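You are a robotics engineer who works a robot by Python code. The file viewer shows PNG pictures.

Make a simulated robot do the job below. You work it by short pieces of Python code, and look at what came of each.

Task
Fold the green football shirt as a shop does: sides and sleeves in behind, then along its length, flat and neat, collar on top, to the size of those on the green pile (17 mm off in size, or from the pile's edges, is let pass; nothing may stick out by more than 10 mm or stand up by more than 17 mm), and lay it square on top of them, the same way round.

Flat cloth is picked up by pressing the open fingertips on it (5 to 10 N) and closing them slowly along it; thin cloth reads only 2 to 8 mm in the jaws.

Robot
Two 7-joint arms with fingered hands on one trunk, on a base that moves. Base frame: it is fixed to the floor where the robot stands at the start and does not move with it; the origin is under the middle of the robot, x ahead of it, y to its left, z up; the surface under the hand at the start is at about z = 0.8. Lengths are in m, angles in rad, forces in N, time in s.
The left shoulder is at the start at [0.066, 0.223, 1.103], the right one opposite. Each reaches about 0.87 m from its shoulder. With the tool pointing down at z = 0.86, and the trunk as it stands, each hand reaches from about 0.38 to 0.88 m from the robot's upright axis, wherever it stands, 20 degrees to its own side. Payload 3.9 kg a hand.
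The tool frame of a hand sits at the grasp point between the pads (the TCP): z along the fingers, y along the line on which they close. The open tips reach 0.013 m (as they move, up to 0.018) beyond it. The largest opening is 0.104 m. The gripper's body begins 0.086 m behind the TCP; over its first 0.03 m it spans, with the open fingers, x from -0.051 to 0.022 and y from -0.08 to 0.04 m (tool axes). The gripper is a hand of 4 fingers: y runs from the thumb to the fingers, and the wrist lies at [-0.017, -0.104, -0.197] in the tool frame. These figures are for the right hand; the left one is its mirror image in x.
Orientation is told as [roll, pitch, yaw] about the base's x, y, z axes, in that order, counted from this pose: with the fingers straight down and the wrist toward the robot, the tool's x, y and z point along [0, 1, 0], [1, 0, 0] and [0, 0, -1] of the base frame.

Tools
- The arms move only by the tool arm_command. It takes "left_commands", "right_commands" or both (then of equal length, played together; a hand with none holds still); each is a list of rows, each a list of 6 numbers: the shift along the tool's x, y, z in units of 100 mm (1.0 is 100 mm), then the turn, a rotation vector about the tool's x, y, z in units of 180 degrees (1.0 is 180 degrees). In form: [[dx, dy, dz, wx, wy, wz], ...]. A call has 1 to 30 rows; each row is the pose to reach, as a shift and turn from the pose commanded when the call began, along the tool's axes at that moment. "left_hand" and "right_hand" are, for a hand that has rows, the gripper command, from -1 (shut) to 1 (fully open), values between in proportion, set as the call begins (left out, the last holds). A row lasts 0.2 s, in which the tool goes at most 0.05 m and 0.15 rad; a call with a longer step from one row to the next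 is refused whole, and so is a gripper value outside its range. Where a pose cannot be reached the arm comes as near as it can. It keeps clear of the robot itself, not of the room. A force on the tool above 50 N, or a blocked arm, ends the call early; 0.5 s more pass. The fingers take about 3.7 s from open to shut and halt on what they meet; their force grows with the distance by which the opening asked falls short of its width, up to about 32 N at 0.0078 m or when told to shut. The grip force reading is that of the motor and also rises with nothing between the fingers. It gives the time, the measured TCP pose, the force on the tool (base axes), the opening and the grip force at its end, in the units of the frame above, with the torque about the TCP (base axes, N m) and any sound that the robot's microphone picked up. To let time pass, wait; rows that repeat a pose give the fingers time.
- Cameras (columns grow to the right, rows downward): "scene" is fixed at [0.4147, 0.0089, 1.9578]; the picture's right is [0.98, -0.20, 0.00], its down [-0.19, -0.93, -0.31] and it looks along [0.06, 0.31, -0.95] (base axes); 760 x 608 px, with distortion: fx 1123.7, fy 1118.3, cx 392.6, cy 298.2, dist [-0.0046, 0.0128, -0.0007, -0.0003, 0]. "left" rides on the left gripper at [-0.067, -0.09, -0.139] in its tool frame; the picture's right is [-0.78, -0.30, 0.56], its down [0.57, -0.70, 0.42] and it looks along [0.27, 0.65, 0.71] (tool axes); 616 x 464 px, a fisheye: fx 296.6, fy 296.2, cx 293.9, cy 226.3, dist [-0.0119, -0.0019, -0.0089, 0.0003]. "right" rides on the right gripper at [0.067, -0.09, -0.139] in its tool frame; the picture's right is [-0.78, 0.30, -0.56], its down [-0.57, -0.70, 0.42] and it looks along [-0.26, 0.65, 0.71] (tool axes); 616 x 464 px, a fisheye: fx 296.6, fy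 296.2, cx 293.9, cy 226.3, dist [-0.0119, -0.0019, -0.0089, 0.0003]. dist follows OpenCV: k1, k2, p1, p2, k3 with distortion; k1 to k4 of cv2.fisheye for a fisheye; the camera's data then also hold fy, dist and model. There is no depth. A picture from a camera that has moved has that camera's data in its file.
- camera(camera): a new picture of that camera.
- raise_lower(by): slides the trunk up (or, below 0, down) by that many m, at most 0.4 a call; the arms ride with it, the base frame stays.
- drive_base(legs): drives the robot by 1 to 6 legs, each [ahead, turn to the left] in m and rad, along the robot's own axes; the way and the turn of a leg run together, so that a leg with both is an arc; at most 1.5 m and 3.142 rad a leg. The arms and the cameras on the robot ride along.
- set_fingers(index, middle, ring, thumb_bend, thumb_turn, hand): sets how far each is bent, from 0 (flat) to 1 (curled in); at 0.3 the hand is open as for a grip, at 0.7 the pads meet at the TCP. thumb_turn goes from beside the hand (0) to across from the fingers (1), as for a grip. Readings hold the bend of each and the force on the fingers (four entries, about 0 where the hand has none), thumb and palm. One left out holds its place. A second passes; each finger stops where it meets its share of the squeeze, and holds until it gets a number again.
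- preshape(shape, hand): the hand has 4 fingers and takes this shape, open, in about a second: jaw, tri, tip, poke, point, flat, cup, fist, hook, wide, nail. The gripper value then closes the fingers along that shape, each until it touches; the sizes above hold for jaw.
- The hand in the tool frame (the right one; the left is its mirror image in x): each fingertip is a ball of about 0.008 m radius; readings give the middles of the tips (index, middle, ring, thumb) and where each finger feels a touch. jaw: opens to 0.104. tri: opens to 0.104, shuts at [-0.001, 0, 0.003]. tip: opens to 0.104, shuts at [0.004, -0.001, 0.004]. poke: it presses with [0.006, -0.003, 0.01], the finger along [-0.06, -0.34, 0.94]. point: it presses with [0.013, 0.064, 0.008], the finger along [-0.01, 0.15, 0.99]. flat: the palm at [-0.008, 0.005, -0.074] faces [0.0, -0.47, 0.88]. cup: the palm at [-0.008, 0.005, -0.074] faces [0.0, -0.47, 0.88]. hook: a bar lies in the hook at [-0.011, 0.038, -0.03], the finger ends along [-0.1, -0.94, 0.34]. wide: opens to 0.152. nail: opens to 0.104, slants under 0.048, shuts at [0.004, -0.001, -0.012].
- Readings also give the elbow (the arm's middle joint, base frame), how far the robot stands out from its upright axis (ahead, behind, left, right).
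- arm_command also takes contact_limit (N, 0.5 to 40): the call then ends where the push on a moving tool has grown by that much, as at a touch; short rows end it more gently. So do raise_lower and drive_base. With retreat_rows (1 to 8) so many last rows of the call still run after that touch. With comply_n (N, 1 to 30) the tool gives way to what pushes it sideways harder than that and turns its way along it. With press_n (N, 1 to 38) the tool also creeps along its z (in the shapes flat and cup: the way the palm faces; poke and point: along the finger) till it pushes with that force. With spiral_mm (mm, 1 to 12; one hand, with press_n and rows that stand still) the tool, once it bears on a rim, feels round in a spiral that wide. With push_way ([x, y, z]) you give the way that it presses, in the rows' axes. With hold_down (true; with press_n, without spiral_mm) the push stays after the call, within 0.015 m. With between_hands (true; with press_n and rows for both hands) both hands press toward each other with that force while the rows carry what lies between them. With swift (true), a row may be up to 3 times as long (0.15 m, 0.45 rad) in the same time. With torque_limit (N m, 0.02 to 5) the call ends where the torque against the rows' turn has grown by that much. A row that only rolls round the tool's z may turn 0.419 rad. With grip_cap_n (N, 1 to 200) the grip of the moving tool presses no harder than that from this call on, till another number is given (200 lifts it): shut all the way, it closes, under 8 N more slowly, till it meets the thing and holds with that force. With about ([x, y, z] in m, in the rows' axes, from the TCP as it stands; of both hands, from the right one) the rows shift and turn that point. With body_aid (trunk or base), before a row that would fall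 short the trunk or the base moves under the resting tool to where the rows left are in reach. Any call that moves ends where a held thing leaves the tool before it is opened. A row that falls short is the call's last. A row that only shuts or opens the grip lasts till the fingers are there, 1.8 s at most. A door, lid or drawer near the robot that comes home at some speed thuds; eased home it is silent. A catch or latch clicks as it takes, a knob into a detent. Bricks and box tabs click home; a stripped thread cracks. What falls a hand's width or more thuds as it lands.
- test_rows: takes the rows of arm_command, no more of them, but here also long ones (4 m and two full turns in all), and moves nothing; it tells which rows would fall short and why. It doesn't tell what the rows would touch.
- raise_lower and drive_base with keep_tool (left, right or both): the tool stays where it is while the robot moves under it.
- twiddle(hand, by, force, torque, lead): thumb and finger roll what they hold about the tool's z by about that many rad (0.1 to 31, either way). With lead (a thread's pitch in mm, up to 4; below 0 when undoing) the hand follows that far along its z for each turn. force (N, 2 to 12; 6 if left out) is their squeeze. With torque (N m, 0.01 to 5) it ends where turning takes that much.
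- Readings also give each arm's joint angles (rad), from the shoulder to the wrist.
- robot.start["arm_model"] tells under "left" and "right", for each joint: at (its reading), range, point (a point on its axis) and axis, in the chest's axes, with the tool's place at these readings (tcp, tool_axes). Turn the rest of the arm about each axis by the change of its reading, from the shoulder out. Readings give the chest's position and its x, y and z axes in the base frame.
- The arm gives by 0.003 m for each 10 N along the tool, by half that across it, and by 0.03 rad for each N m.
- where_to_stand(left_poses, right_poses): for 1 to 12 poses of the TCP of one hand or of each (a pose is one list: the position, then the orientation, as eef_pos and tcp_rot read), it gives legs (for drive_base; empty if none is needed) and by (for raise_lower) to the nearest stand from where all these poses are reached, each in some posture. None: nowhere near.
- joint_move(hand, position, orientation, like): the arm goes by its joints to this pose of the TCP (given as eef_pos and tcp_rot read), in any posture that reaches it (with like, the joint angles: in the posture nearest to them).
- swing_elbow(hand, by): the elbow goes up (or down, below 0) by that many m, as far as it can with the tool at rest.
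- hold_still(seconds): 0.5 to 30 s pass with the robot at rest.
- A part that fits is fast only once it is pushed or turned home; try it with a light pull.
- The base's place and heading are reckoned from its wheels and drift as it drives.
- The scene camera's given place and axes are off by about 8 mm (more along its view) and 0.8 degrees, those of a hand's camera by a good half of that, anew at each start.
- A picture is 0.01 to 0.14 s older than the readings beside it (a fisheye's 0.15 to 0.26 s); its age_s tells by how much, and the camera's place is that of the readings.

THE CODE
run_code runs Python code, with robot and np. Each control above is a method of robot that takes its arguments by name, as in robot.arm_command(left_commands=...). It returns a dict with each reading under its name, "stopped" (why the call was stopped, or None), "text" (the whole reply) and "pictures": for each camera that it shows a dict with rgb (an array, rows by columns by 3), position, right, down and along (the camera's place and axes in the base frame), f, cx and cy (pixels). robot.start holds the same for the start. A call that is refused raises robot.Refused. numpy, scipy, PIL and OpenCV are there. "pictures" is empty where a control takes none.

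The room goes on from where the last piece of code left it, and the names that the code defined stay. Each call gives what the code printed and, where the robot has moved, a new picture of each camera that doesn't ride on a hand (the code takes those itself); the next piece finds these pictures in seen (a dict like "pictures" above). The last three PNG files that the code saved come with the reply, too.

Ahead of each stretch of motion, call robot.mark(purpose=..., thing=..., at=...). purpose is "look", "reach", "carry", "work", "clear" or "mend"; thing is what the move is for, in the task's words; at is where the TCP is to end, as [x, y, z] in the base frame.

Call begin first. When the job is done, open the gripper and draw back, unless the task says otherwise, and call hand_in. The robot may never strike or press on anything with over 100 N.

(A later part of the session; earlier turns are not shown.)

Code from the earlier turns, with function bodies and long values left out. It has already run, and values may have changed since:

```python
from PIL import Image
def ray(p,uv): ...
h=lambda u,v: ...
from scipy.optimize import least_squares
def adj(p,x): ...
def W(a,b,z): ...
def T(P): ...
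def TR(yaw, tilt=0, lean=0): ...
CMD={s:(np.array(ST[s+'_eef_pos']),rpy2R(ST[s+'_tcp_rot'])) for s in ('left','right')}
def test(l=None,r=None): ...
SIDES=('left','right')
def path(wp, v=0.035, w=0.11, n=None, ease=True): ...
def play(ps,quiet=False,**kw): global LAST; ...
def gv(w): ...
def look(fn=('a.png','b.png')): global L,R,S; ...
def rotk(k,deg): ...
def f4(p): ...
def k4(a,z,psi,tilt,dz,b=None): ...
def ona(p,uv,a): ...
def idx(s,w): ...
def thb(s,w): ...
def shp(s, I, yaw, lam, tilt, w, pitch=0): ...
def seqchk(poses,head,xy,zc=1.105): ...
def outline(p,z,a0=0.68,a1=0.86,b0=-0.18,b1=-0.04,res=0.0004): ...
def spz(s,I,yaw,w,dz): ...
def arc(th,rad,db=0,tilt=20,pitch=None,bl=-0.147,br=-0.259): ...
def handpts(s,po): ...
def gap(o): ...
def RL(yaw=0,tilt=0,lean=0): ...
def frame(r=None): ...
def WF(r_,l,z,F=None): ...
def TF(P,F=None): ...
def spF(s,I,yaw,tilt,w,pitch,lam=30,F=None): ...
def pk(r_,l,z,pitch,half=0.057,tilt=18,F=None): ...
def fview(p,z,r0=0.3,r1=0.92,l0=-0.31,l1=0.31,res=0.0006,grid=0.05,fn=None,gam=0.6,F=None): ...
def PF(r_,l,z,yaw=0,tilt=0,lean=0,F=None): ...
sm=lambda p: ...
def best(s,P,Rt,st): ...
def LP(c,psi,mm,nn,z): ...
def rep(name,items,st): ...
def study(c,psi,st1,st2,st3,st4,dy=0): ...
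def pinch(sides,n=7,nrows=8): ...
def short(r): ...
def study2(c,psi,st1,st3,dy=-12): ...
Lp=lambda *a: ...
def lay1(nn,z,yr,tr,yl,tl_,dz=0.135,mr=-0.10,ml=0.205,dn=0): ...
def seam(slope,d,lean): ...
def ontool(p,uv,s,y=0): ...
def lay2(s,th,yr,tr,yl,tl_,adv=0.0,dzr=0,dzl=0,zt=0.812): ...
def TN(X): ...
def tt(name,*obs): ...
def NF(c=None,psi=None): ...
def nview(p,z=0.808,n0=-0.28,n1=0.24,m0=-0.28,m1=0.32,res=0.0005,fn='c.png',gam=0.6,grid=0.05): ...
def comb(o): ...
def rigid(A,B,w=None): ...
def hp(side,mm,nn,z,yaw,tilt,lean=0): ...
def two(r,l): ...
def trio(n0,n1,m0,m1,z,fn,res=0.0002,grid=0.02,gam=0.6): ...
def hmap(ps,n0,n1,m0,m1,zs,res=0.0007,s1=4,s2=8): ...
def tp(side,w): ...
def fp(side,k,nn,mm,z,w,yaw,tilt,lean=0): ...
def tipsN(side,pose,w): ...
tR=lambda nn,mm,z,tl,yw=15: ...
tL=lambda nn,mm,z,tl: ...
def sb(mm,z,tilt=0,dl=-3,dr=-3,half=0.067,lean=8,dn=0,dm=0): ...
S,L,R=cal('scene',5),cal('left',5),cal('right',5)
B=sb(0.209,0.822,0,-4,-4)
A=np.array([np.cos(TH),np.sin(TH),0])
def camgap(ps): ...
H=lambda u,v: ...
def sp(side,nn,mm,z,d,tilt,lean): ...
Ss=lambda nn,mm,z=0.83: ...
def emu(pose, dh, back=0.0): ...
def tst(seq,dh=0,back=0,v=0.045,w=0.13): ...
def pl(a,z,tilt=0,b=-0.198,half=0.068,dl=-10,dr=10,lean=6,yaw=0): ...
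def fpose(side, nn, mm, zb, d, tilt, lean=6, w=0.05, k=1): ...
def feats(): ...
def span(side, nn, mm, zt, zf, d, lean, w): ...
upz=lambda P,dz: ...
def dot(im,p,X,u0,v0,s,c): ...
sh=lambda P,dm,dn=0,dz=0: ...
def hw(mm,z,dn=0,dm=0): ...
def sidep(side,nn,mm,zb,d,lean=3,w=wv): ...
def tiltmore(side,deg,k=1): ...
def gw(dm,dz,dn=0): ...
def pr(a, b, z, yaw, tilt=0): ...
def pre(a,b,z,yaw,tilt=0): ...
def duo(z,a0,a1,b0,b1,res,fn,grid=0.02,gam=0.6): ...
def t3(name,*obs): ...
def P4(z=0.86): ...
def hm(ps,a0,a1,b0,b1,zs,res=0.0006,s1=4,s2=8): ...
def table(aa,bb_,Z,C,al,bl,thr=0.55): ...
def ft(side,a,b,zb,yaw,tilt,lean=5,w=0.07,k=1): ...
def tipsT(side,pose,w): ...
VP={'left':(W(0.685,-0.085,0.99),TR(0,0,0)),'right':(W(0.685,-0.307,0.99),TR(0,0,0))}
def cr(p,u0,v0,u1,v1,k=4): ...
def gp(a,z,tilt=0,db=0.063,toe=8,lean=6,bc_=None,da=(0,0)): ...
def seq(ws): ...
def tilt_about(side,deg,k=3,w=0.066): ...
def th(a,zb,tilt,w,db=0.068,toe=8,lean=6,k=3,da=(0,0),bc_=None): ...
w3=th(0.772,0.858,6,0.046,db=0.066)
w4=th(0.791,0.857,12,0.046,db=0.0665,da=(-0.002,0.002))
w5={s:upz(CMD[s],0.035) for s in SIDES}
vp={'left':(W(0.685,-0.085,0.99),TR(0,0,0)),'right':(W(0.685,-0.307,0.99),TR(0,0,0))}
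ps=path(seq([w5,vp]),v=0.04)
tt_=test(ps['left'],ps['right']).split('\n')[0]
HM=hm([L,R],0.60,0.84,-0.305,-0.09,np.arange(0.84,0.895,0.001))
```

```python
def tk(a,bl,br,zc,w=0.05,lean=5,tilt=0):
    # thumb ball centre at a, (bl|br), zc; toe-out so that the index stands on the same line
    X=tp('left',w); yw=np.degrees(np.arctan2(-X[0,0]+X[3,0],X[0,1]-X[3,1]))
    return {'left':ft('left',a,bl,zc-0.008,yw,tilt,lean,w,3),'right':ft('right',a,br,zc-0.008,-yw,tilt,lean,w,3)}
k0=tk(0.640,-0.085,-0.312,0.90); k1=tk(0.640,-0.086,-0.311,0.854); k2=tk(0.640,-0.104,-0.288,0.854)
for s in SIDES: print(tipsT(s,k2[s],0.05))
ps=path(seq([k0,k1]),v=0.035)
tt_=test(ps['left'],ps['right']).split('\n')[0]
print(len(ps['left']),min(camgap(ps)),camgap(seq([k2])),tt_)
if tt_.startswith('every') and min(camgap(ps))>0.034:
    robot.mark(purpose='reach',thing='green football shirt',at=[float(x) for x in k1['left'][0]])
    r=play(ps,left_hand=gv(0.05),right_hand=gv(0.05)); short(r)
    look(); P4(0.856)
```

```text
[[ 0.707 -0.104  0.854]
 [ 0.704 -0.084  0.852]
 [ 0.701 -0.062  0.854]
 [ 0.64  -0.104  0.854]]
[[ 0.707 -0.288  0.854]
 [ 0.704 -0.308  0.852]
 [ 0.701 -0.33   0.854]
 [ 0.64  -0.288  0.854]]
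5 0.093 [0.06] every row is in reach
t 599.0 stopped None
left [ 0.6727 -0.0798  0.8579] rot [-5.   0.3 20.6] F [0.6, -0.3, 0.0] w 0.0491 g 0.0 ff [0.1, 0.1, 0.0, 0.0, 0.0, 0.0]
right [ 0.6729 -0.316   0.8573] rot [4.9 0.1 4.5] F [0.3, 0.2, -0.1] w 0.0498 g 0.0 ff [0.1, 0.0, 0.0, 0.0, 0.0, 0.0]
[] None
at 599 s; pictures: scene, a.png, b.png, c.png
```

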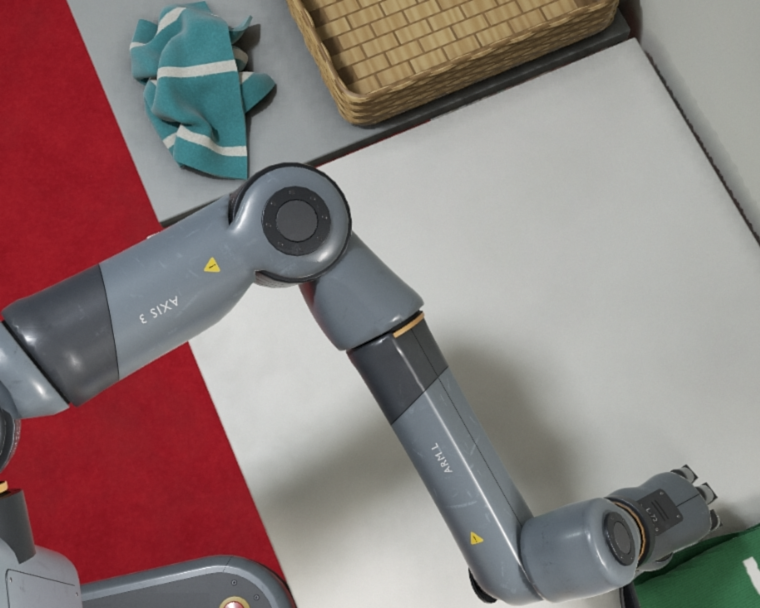

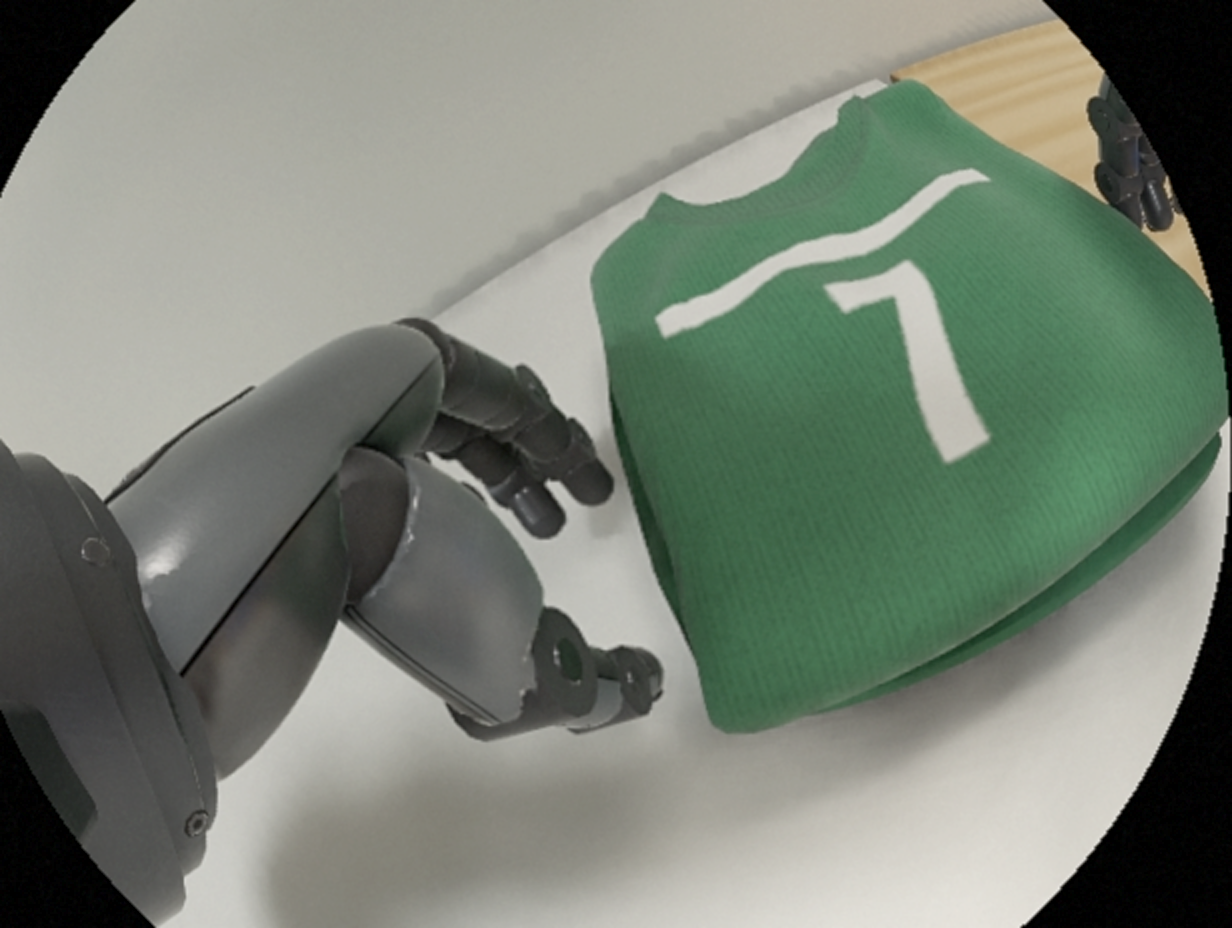

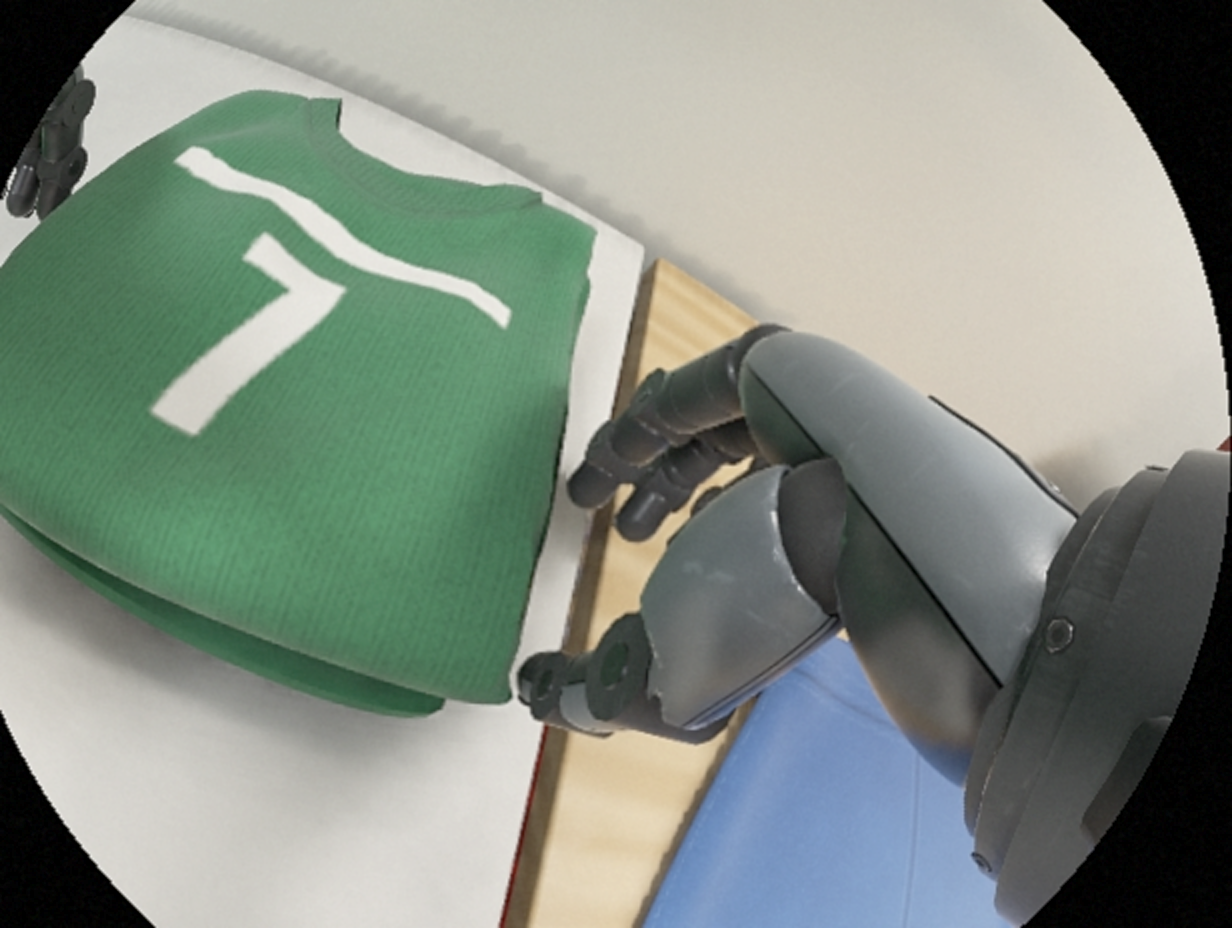

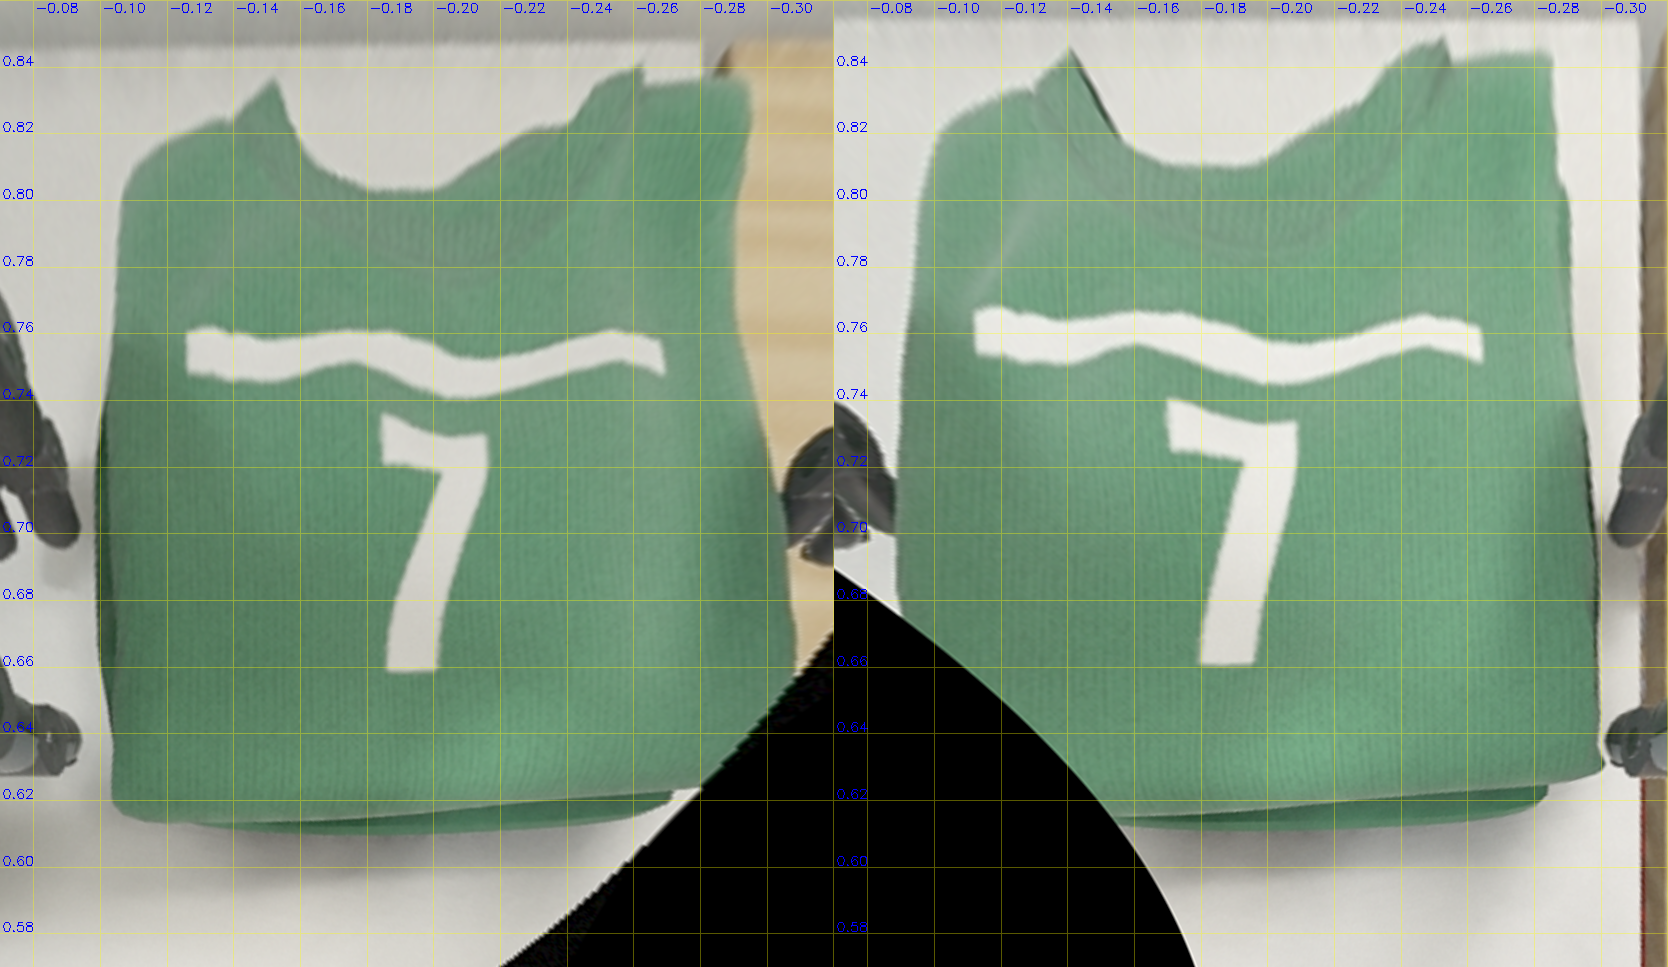

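```python
K1=(L,R)
HM=hm([L,R],0.60,0.84,-0.305,-0.09,np.arange(0.84,0.895,0.0005),res=0.0004,s1=3,s2=10)
table(*HM,np.arange(0.82,0.615,-0.0125),np.arange(-0.105,-0.30,-0.0125),thr=0.3)
```

```text
  b    -105 -118 -130 -142 -155 -167 -180 -192 -205 -217 -230 -242 -255 -267 -280 -292
 0.820    .    .    .    .   62   61    .    .    .    .    .    .    .    .    .    .
 0.807    .    .    .    .   60   41   44   43   43    .   76    .    .    .   68   68
 0.795    .    .    .   51   51    .   56   55   75   75   77    .    .   49   65   55
 0.783   70   70   85   87   63    .   66   46   75   76   72    .    .    .    .   55
 0.770   70   70    .   90   87    .    .   47   43   75   75    .   67    .   53   55
 0.758   70   70    .    .   55    .   52   49   83    .   52   53    .    .    .   56
 0.745   71   71    .    .    .    .   57   51    .    .   78   42   43   62    .   59
 0.733   71   72   57    .    .    .    .   52    .   83   80   43   44   43   52   60
 0.720   69   50   52   42   43   48   47   86   40   80   80   43   43   47   53   61
 0.708    .   51    .   55   47   90    .    .   66   66   78   42   44   55   50   63
 0.695    .   74   40   44   79   50    .   68   64   64   86   42   49   59   69   69
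 0.683   69   48   41   58   64   84   65   66   63    .   92   62   58    .   60   65
 0.670    .    .    .   63   43    .   64   63   62    .    .   40   47   57   57   67
 0.658    .    .   41   44   42    .   64   84   63   44   40   60   46   46   58    .
 0.645    .    .    .    .   61   40   44   40   44   44   80   67   70   45   45    .
 0.633    .    .    .    .    .   45   57   56   56    .    .    .    .    .    .    .
 0.620    .    .    .    .    .    .   77   70   65   65   66   69   64    .    .    .
at 599 s; pictures: none, as the robot has not moved
```

```python
def align(Lp,Rp,prs):
    def res(x):
        Rq=adj(Rp,np.r_[x[0]*A,x[1]*B+x[2]*np.array([0,0,1.])]) if ORD==0 else adj(Rp,np.r_[x[1]*B+x[2]*np.array([0,0,1.]),x[0]*A])
        e=[]
        for l,r_ in prs:
            d1,d2=ray(Lp,np.array(l,float)),ray(Rq,np.array(r_,float)); n=np.cross(d1,d2); e.append((Rq['position']-Lp['position'])@n/np.linalg.norm(n))
        return np.r_[e,x[0]*0.05,x[1]*0.005,x[2]*0.2],Rq
    o=least_squares(lambda x:res(x)[0],np.zeros(3)); print(o.x.round(4),(res(o.x)[0]*1000).round(2)); return res(o.x)[1]
q_=adj(R,np.r_[0.01,0,0,0,0,0]); ORD=0 if np.linalg.norm(q_['position']-R['position'])>0.005 else 1
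prs=[(h(*l),h(*r_)) for l,r_ in [((655,319),(191,146)),((665,338),(174,161)),((977,169),(511,312)),((992,181),(506,328)),((824,285),(267,232)),((845,313),(243,257)),((909,261),(346,290)),((948,464),(150,411)),((991,438),(194,437)),((662,192),(341,98)),((856,95),(542,192))]]
R2=align(L,R,prs)
for (l,r_),n in zip(prs,'sLf sLn sRf sRn 7tl 7tl2 7tr 7bl 7br cL cR'.split()): t3(n,(L,l),(R2,r_))
HM=hm([L,R2],0.60,0.84,-0.305,-0.09,np.arange(0.845,0.895,0.0005),res=0.0004,s1=6,s2=14)
table(*HM,np.arange(0.82,0.615,-0.0125),np.arange(-0.105,-0.30,-0.0125),thr=0.3)
```

```text
[0.0011 0.0198 0.0017] [ 0.56  0.48 -0.36  0.16  0.09  0.36 -0.17  0.11 -0.73 -0.23 -0.21  0.05  0.1   0.35]
sLf [ 0.744  -0.1277  0.8703] [0.0003 0.0003]
sLn [ 0.7338 -0.1283  0.8701] [0.0002 0.0002]
sRf [ 0.7474 -0.2627  0.8637] [0.0002 0.0002]
sRn [ 0.7395 -0.2634  0.8631] [0.0001 0.0001]
7tl [ 0.7205 -0.1806  0.8724] [0. 0.]
7tl2 [ 0.707  -0.1807  0.8726] [0.0002 0.0002]
7tr [ 0.7211 -0.2116  0.8643] [0.0001 0.0001]
7bl [ 0.6548 -0.1841  0.8643] [0.0001 0.0001]
7br [ 0.6556 -0.1986  0.8631] [0.0004 0.0004]
cL [ 0.8167 -0.1522  0.8675] [0.0001 0.0001]
cR [ 0.8175 -0.252   0.8693] [0.0001 0.0001]
  b    -105 -118 -130 -142 -155 -167 -180 -192 -205 -217 -230 -242 -255 -267 -280 -292
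 0.820   64   62   63   65   65   63   89   55   58   57   55   66   68   59    .    .
 0.807   64   64   64   65   63   64   91   59   59   58   69   68   69   89   70   91
 0.795   63   63   66   67   63   65   68   59   59   60    .   68    .   68   67   66
 0.783   64   64   66   67   52   68   69   63   61   65   66   66    .    .   57   57
 0.770   65   65   67   60   60   55   73   72   65   49   56   56   62    .   57   57
 0.758   66   66   69   68   67   70   70   69   65   57   60   60   65   63   58   58
 0.745   67   68   70   70   70   70   71   69   67   59   61   62   64   63   60   60
 0.733   67   67   70   69   70   72   71   69   64   62   62   64   65   64   62   62
 0.720   65   65   69   68   71   73   72   70   65   65   68   68   67   65   63   63
 0.708    .    .    .   68   68   72   72   67   65   65   68   68   67   66   64    .
 0.695    .   72    .   69   68   69   65   66   62   62   67   68   67   67   71    .
 0.683   67   67    .   47   70   69   64   64   61   62    .   69   68   68    .   66
 0.670    .    .    .   72   71    .   63   62   61   62    .   70   69   68   67   67
 0.658    .    .    .    .   72    .   63   63   62    .   71   71   70   69    .    .
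 0.645    .    .    .    .    .    .   64   64   64   69   70   70   70   45    .    .
 0.633    .    .    .    .    .   45   48   67   48   48   45   45   45   45    .    .
 0.620    .    .    .    .    .   45   45   45   45   45   45   45   45    .    .    .
at 599 s; pictures: none, as the robot has not moved
```

```python
k2=tk(0.640,-0.104,-0.287,0.854)
ps=path(seq([k2]),n=6)
tt_=test(ps['left'],ps['right']).split('\n')[0]
print(len(ps['left']),min(camgap(ps)),tt_)
if tt_.startswith('every') and min(camgap(ps))>0.034:
    robot.mark(purpose='work',thing='green football shirt',at=[float(x) for x in k2['left'][0]])
    r=play(ps); short(r)
    look(); P4(0.858)
```

```text
6 0.059 every row is in reach
t 600.5 stopped None
left [ 0.6725 -0.0976  0.8574] rot [-5.   0.3 20.6] F [0.1, 0.4, 0.2] w 0.0491 g 0.0 ff [0.0, 0.0, 0.1, 0.0, 0.1, 0.0]
right [ 0.6733 -0.2923  0.8571] rot [4.8 0.1 4.5] F [0.0, -1.0, 0.1] w 0.0498 g 0.0 ff [0.7, 0.0, 0.0, 0.1, 0.2, 0.1]
[] None
at 601 s; pictures: scene, a.png, b.png, c.png
```

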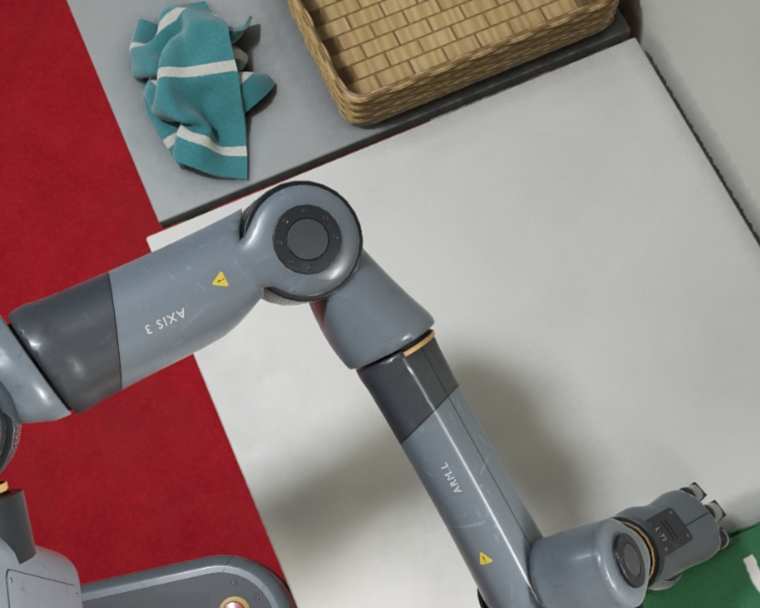

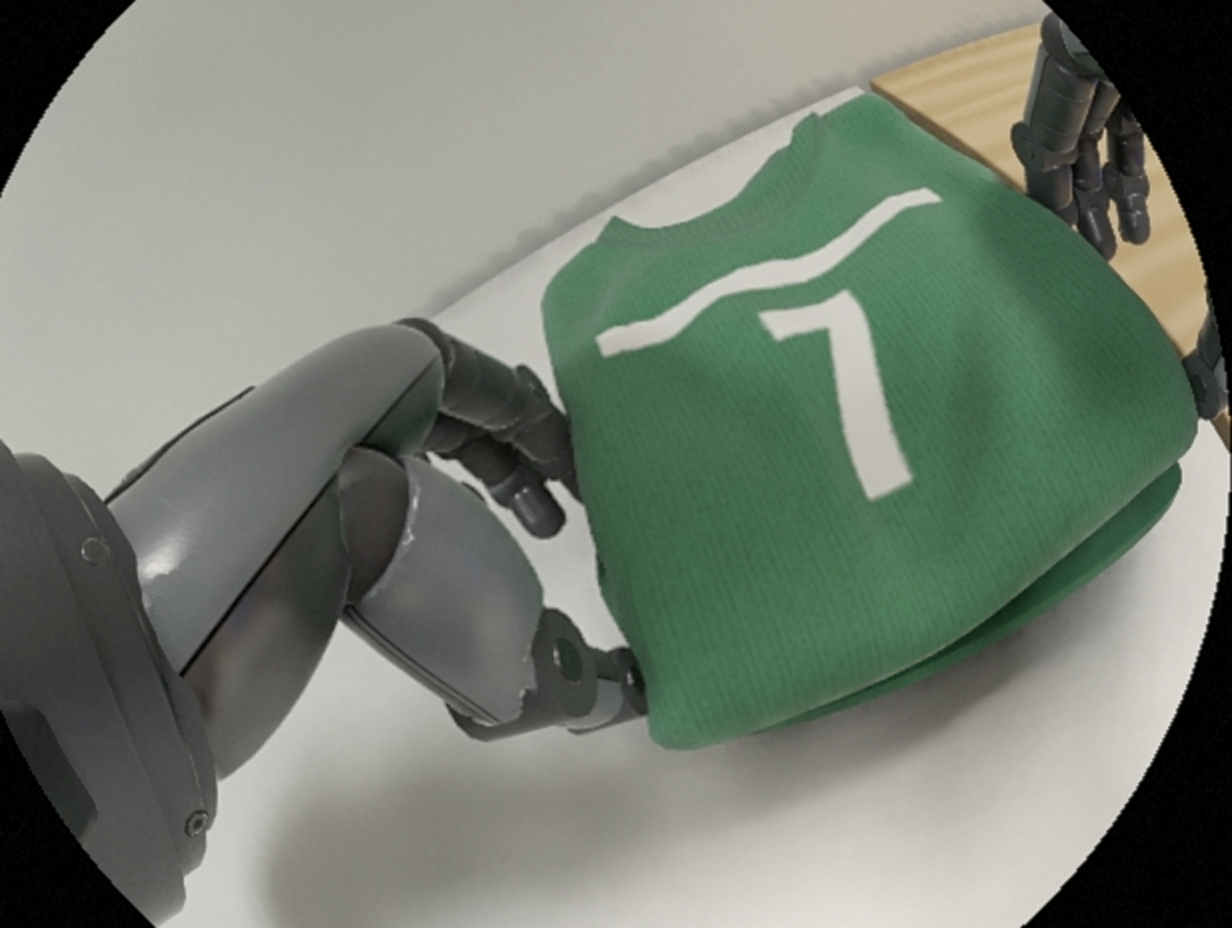

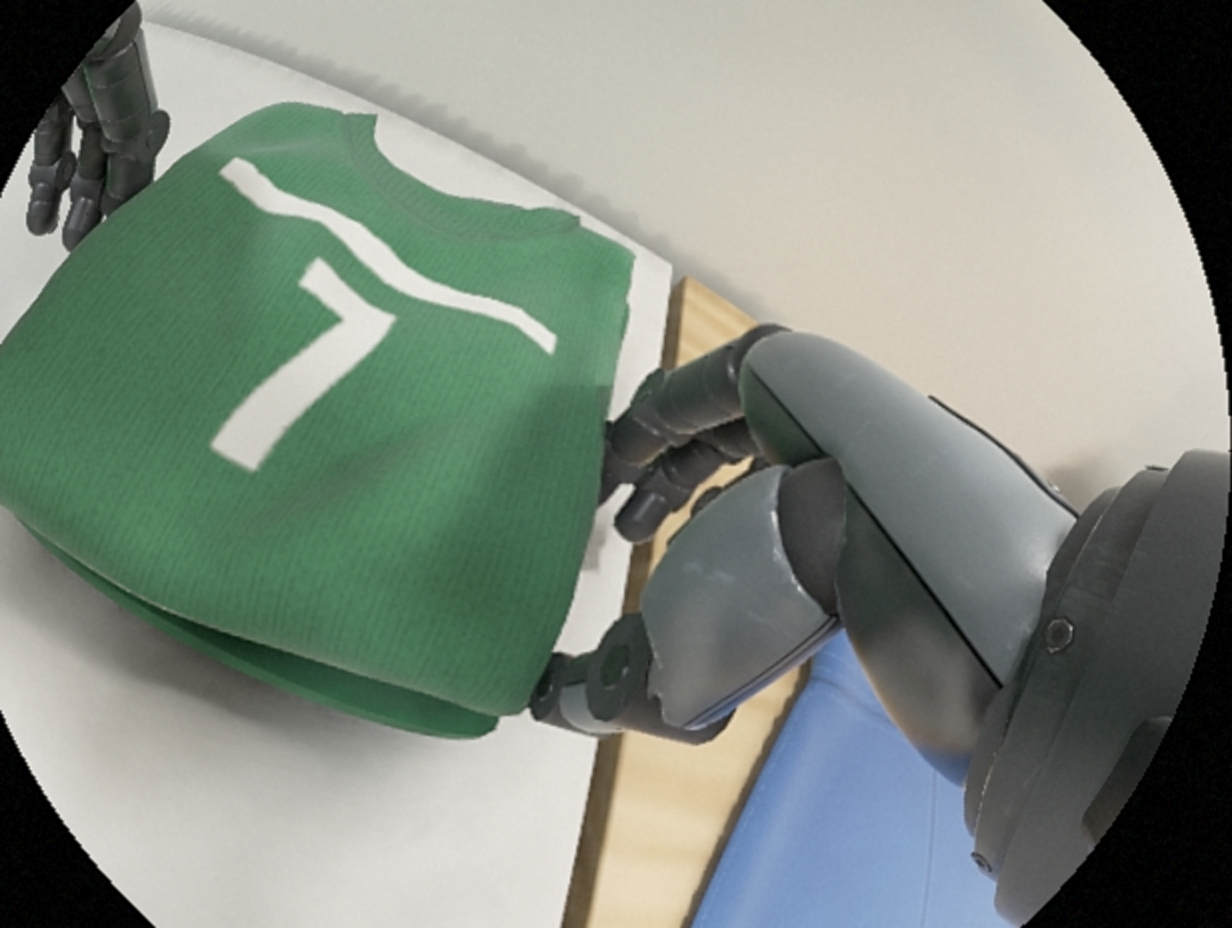

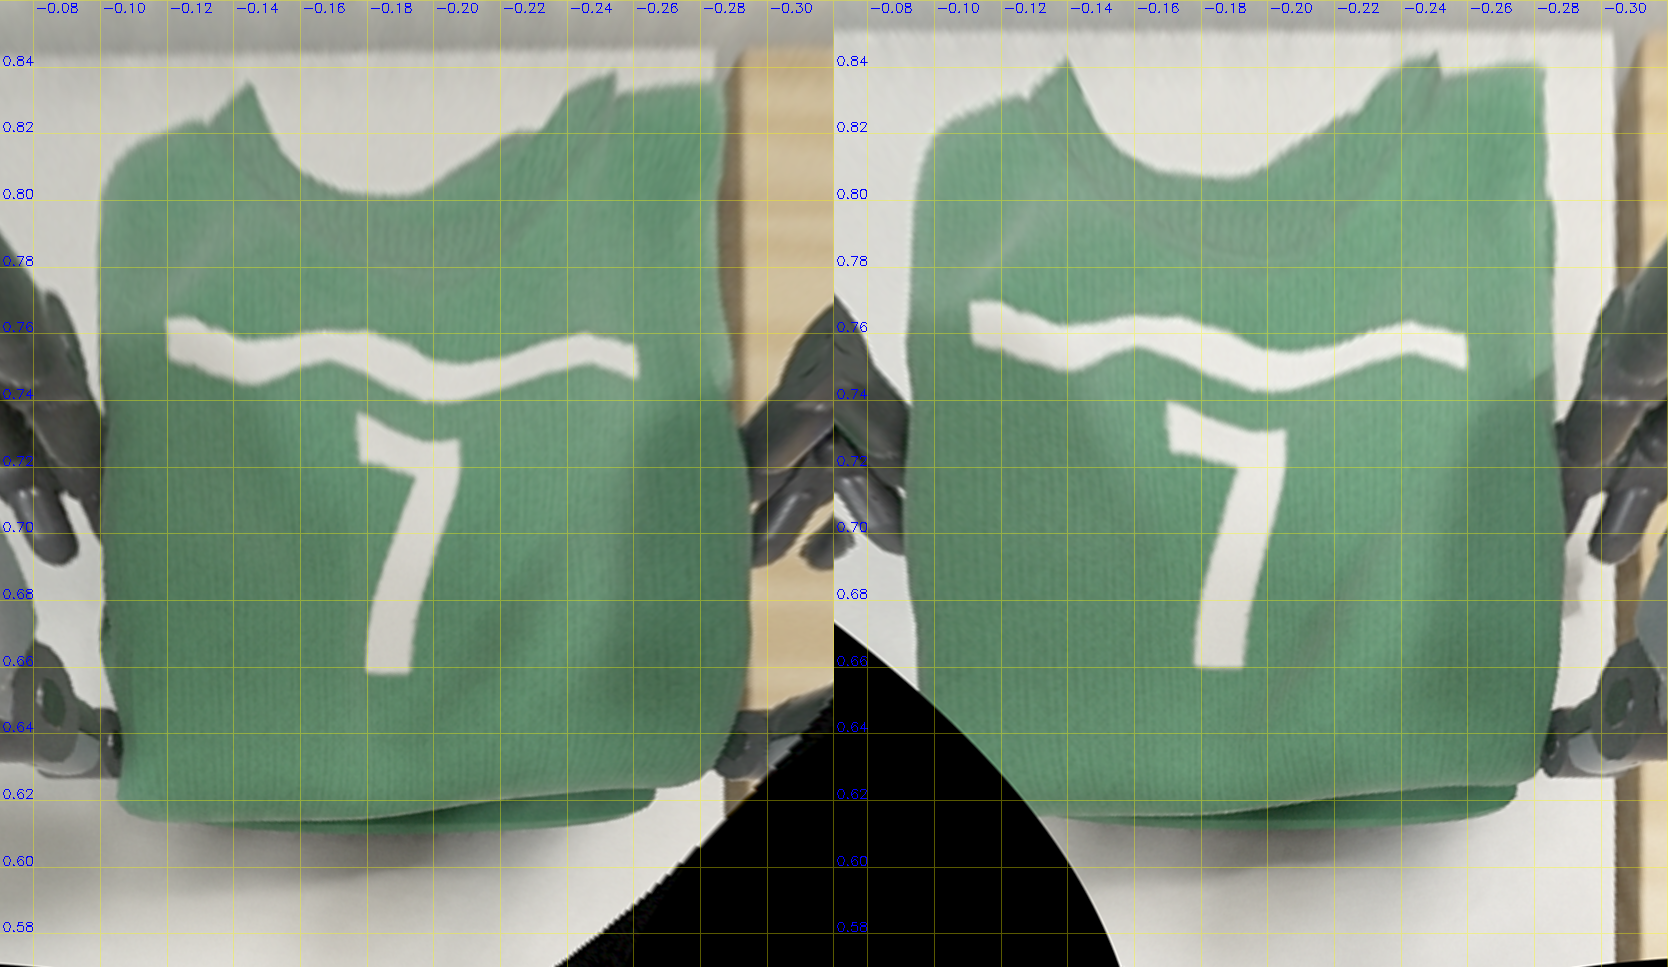

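```python
k1=tk(0.640,-0.084,-0.309,0.854)
ps=path(seq([k1]),n=5)
r=play(ps); short(r)
look(); P4(0.858)
```

```text
t 601.9 stopped None
left [ 0.6728 -0.0787  0.8575] rot [-5.   0.3 20.6] F [0.1, -0.3, 0.1] w 0.0491 g 0.1 ff [0.0, 0.0, 0.0, 0.0, 0.0, 0.0]
right [ 0.6734 -0.3137  0.8569] rot [4.9 0.1 4.5] F [0.1, 0.3, -0.2] w 0.05 g 0.0 ff [0.0, 0.1, 0.0, 0.0, 0.1, 0.0]
[] None
at 602 s; pictures: scene, a.png, b.png, c.png
```

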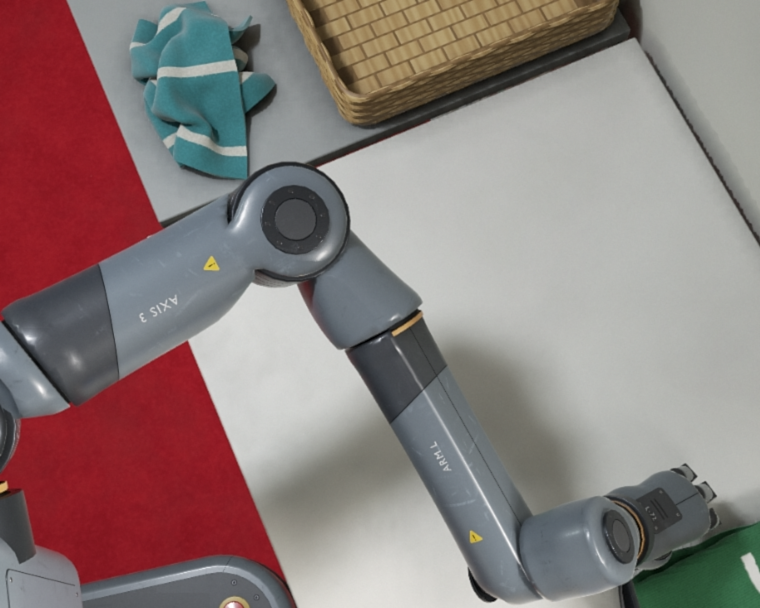

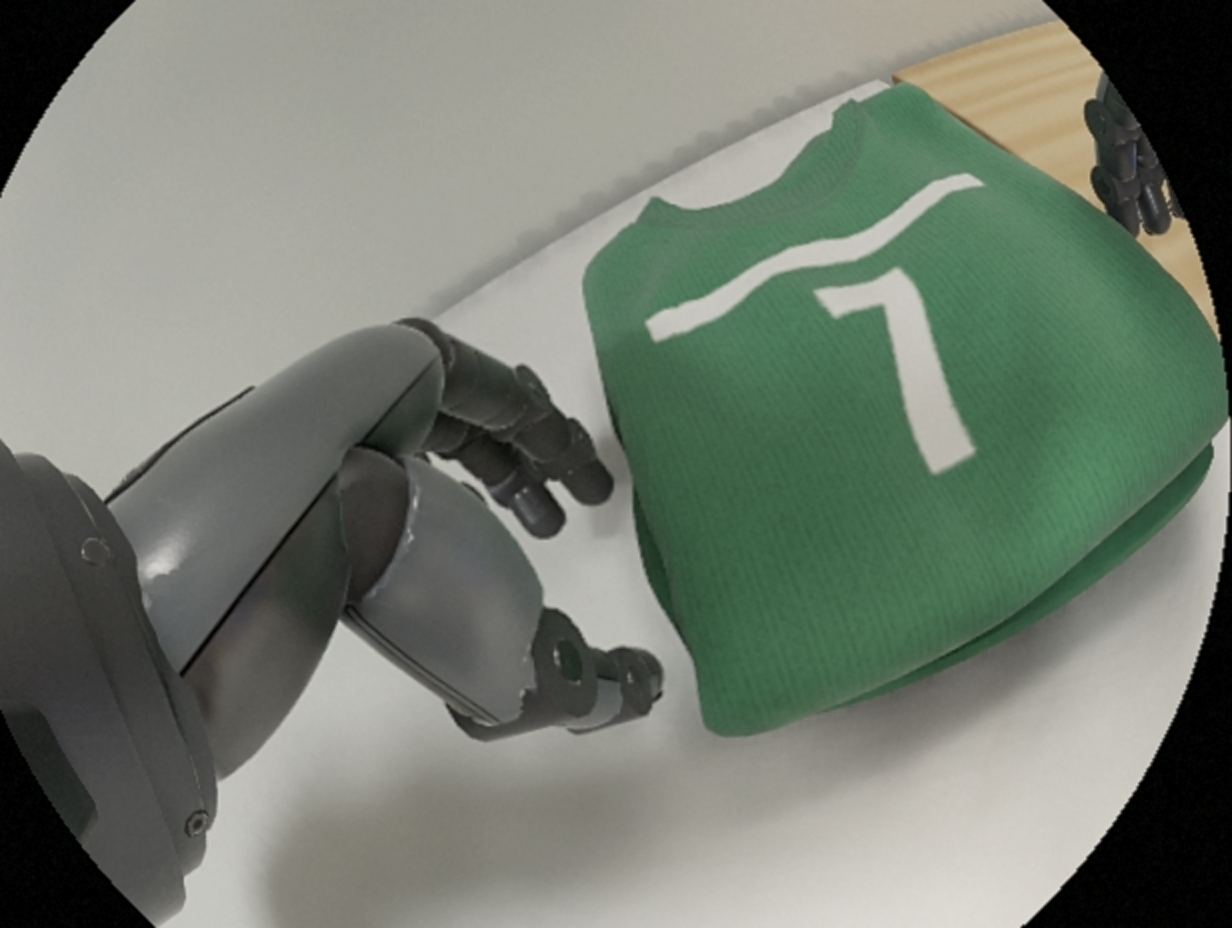

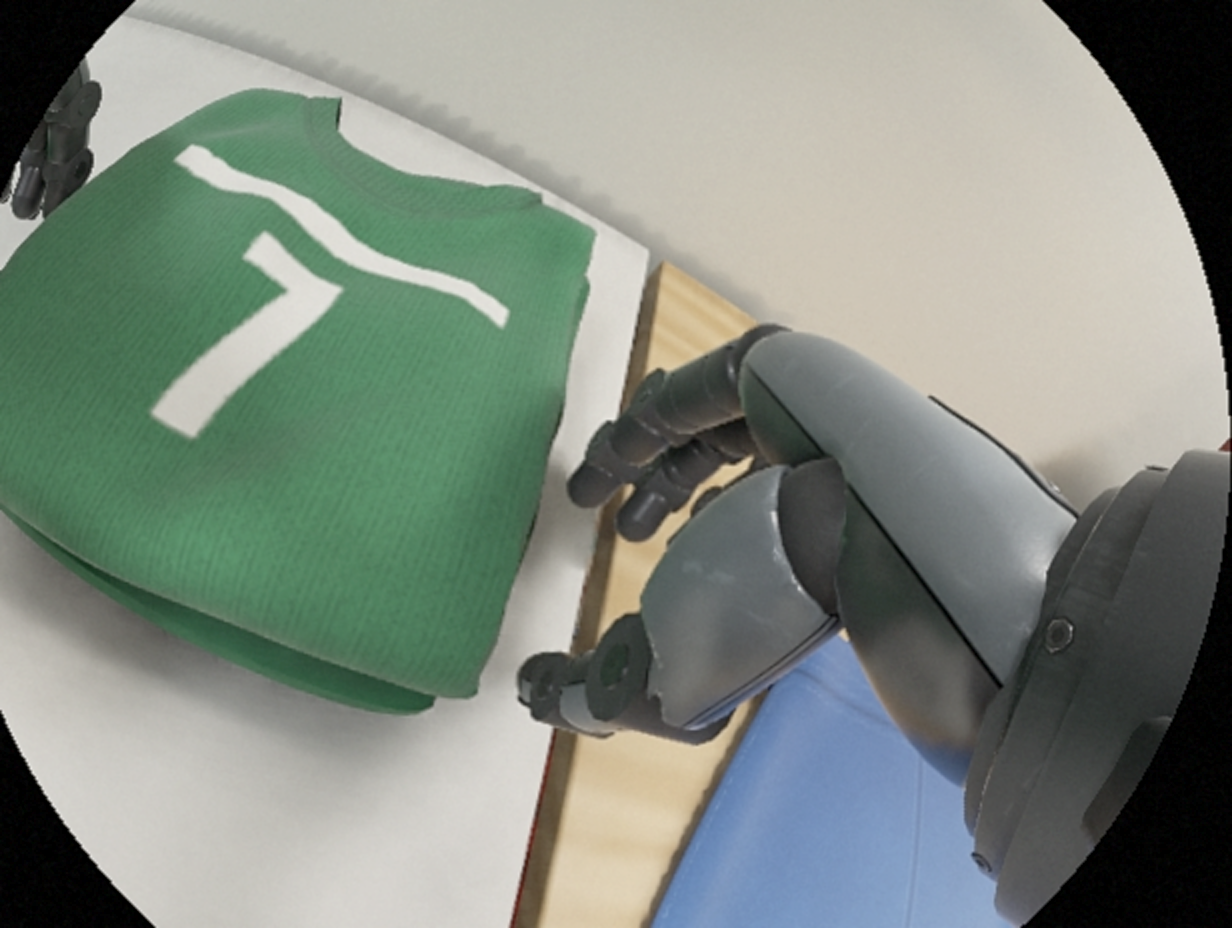

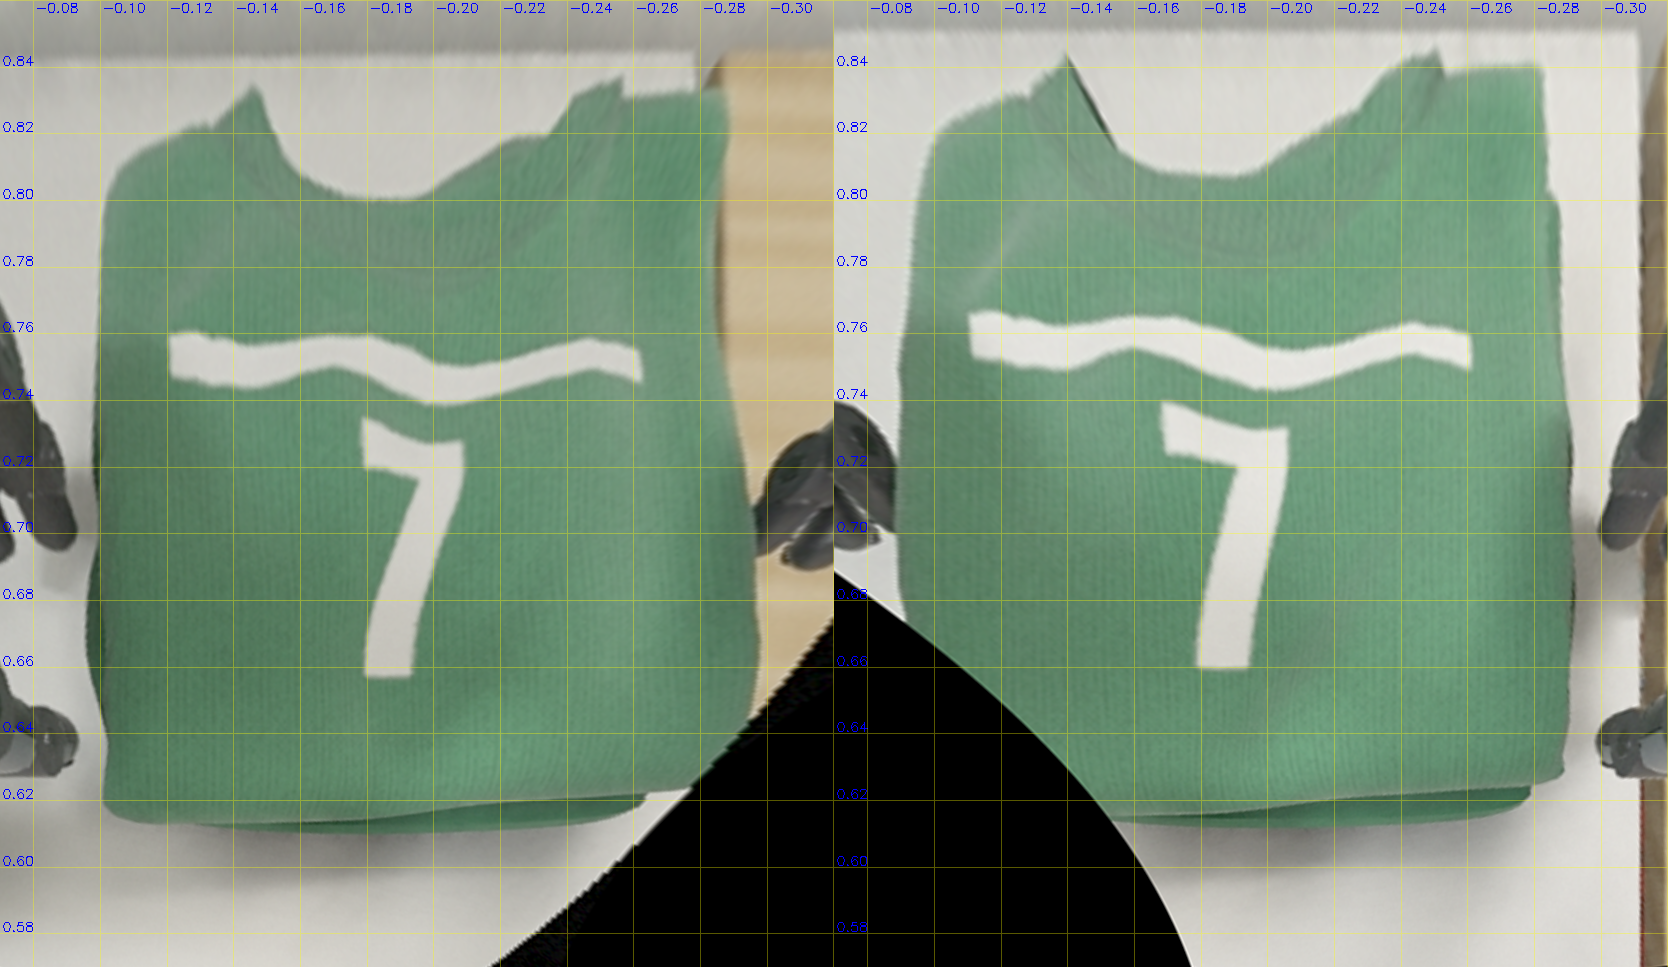

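```python
ka=tk(0.670,-0.081,-0.308,0.852,lean=10); kb=tk(0.670,-0.110,-0.280,0.852,lean=10)
ps1=path(seq([ka]),n=4)
save=dict(CMD); CMD.update(ka); ps2=path(seq([kb]),n=7); CMD.update(save)
ps={s:ps1[s]+ps2[s] for s in SIDES}
for s in SIDES: print(tipsT(s,kb[s],0.05))
tt_=test(ps['left'],ps['right']).split('\n')[0]
print(len(ps['left']),min(camgap(ps)),tt_)
if tt_.startswith('every') and min(camgap(ps))>0.034:
    robot.mark(purpose='work',thing='green football shirt',at=[float(x) for x in kb['left'][0]])
    r=play(ps); short(r)
    look(); P4(0.858)
```

```text
[[ 0.737 -0.11   0.853]
 [ 0.734 -0.09   0.849]
 [ 0.731 -0.069  0.849]
 [ 0.67  -0.11   0.852]]
[[ 0.737 -0.28   0.853]
 [ 0.734 -0.3    0.849]
 [ 0.731 -0.321  0.849]
 [ 0.67  -0.28   0.852]]
11 0.072 every row is in reach
t 604.6 stopped None
left [ 0.7025 -0.1036  0.8563] rot [-10.1   0.4  20.4] F [0.0, 0.8, 1.9] w 0.0498 g 0.0 ff [0.0, 0.1, 0.1, 0.1, 1.5, 0.1]
right [ 0.7028 -0.2856  0.8558] rot [ 9.6 -0.2  4.5] F [0.5, -2.2, 1.4] w 0.0498 g 0.1 ff [0.2, 0.0, 0.1, 0.0, 2.5, 0.0]
[] None
at 605 s; pictures: scene, a.png, b.png, c.png
```

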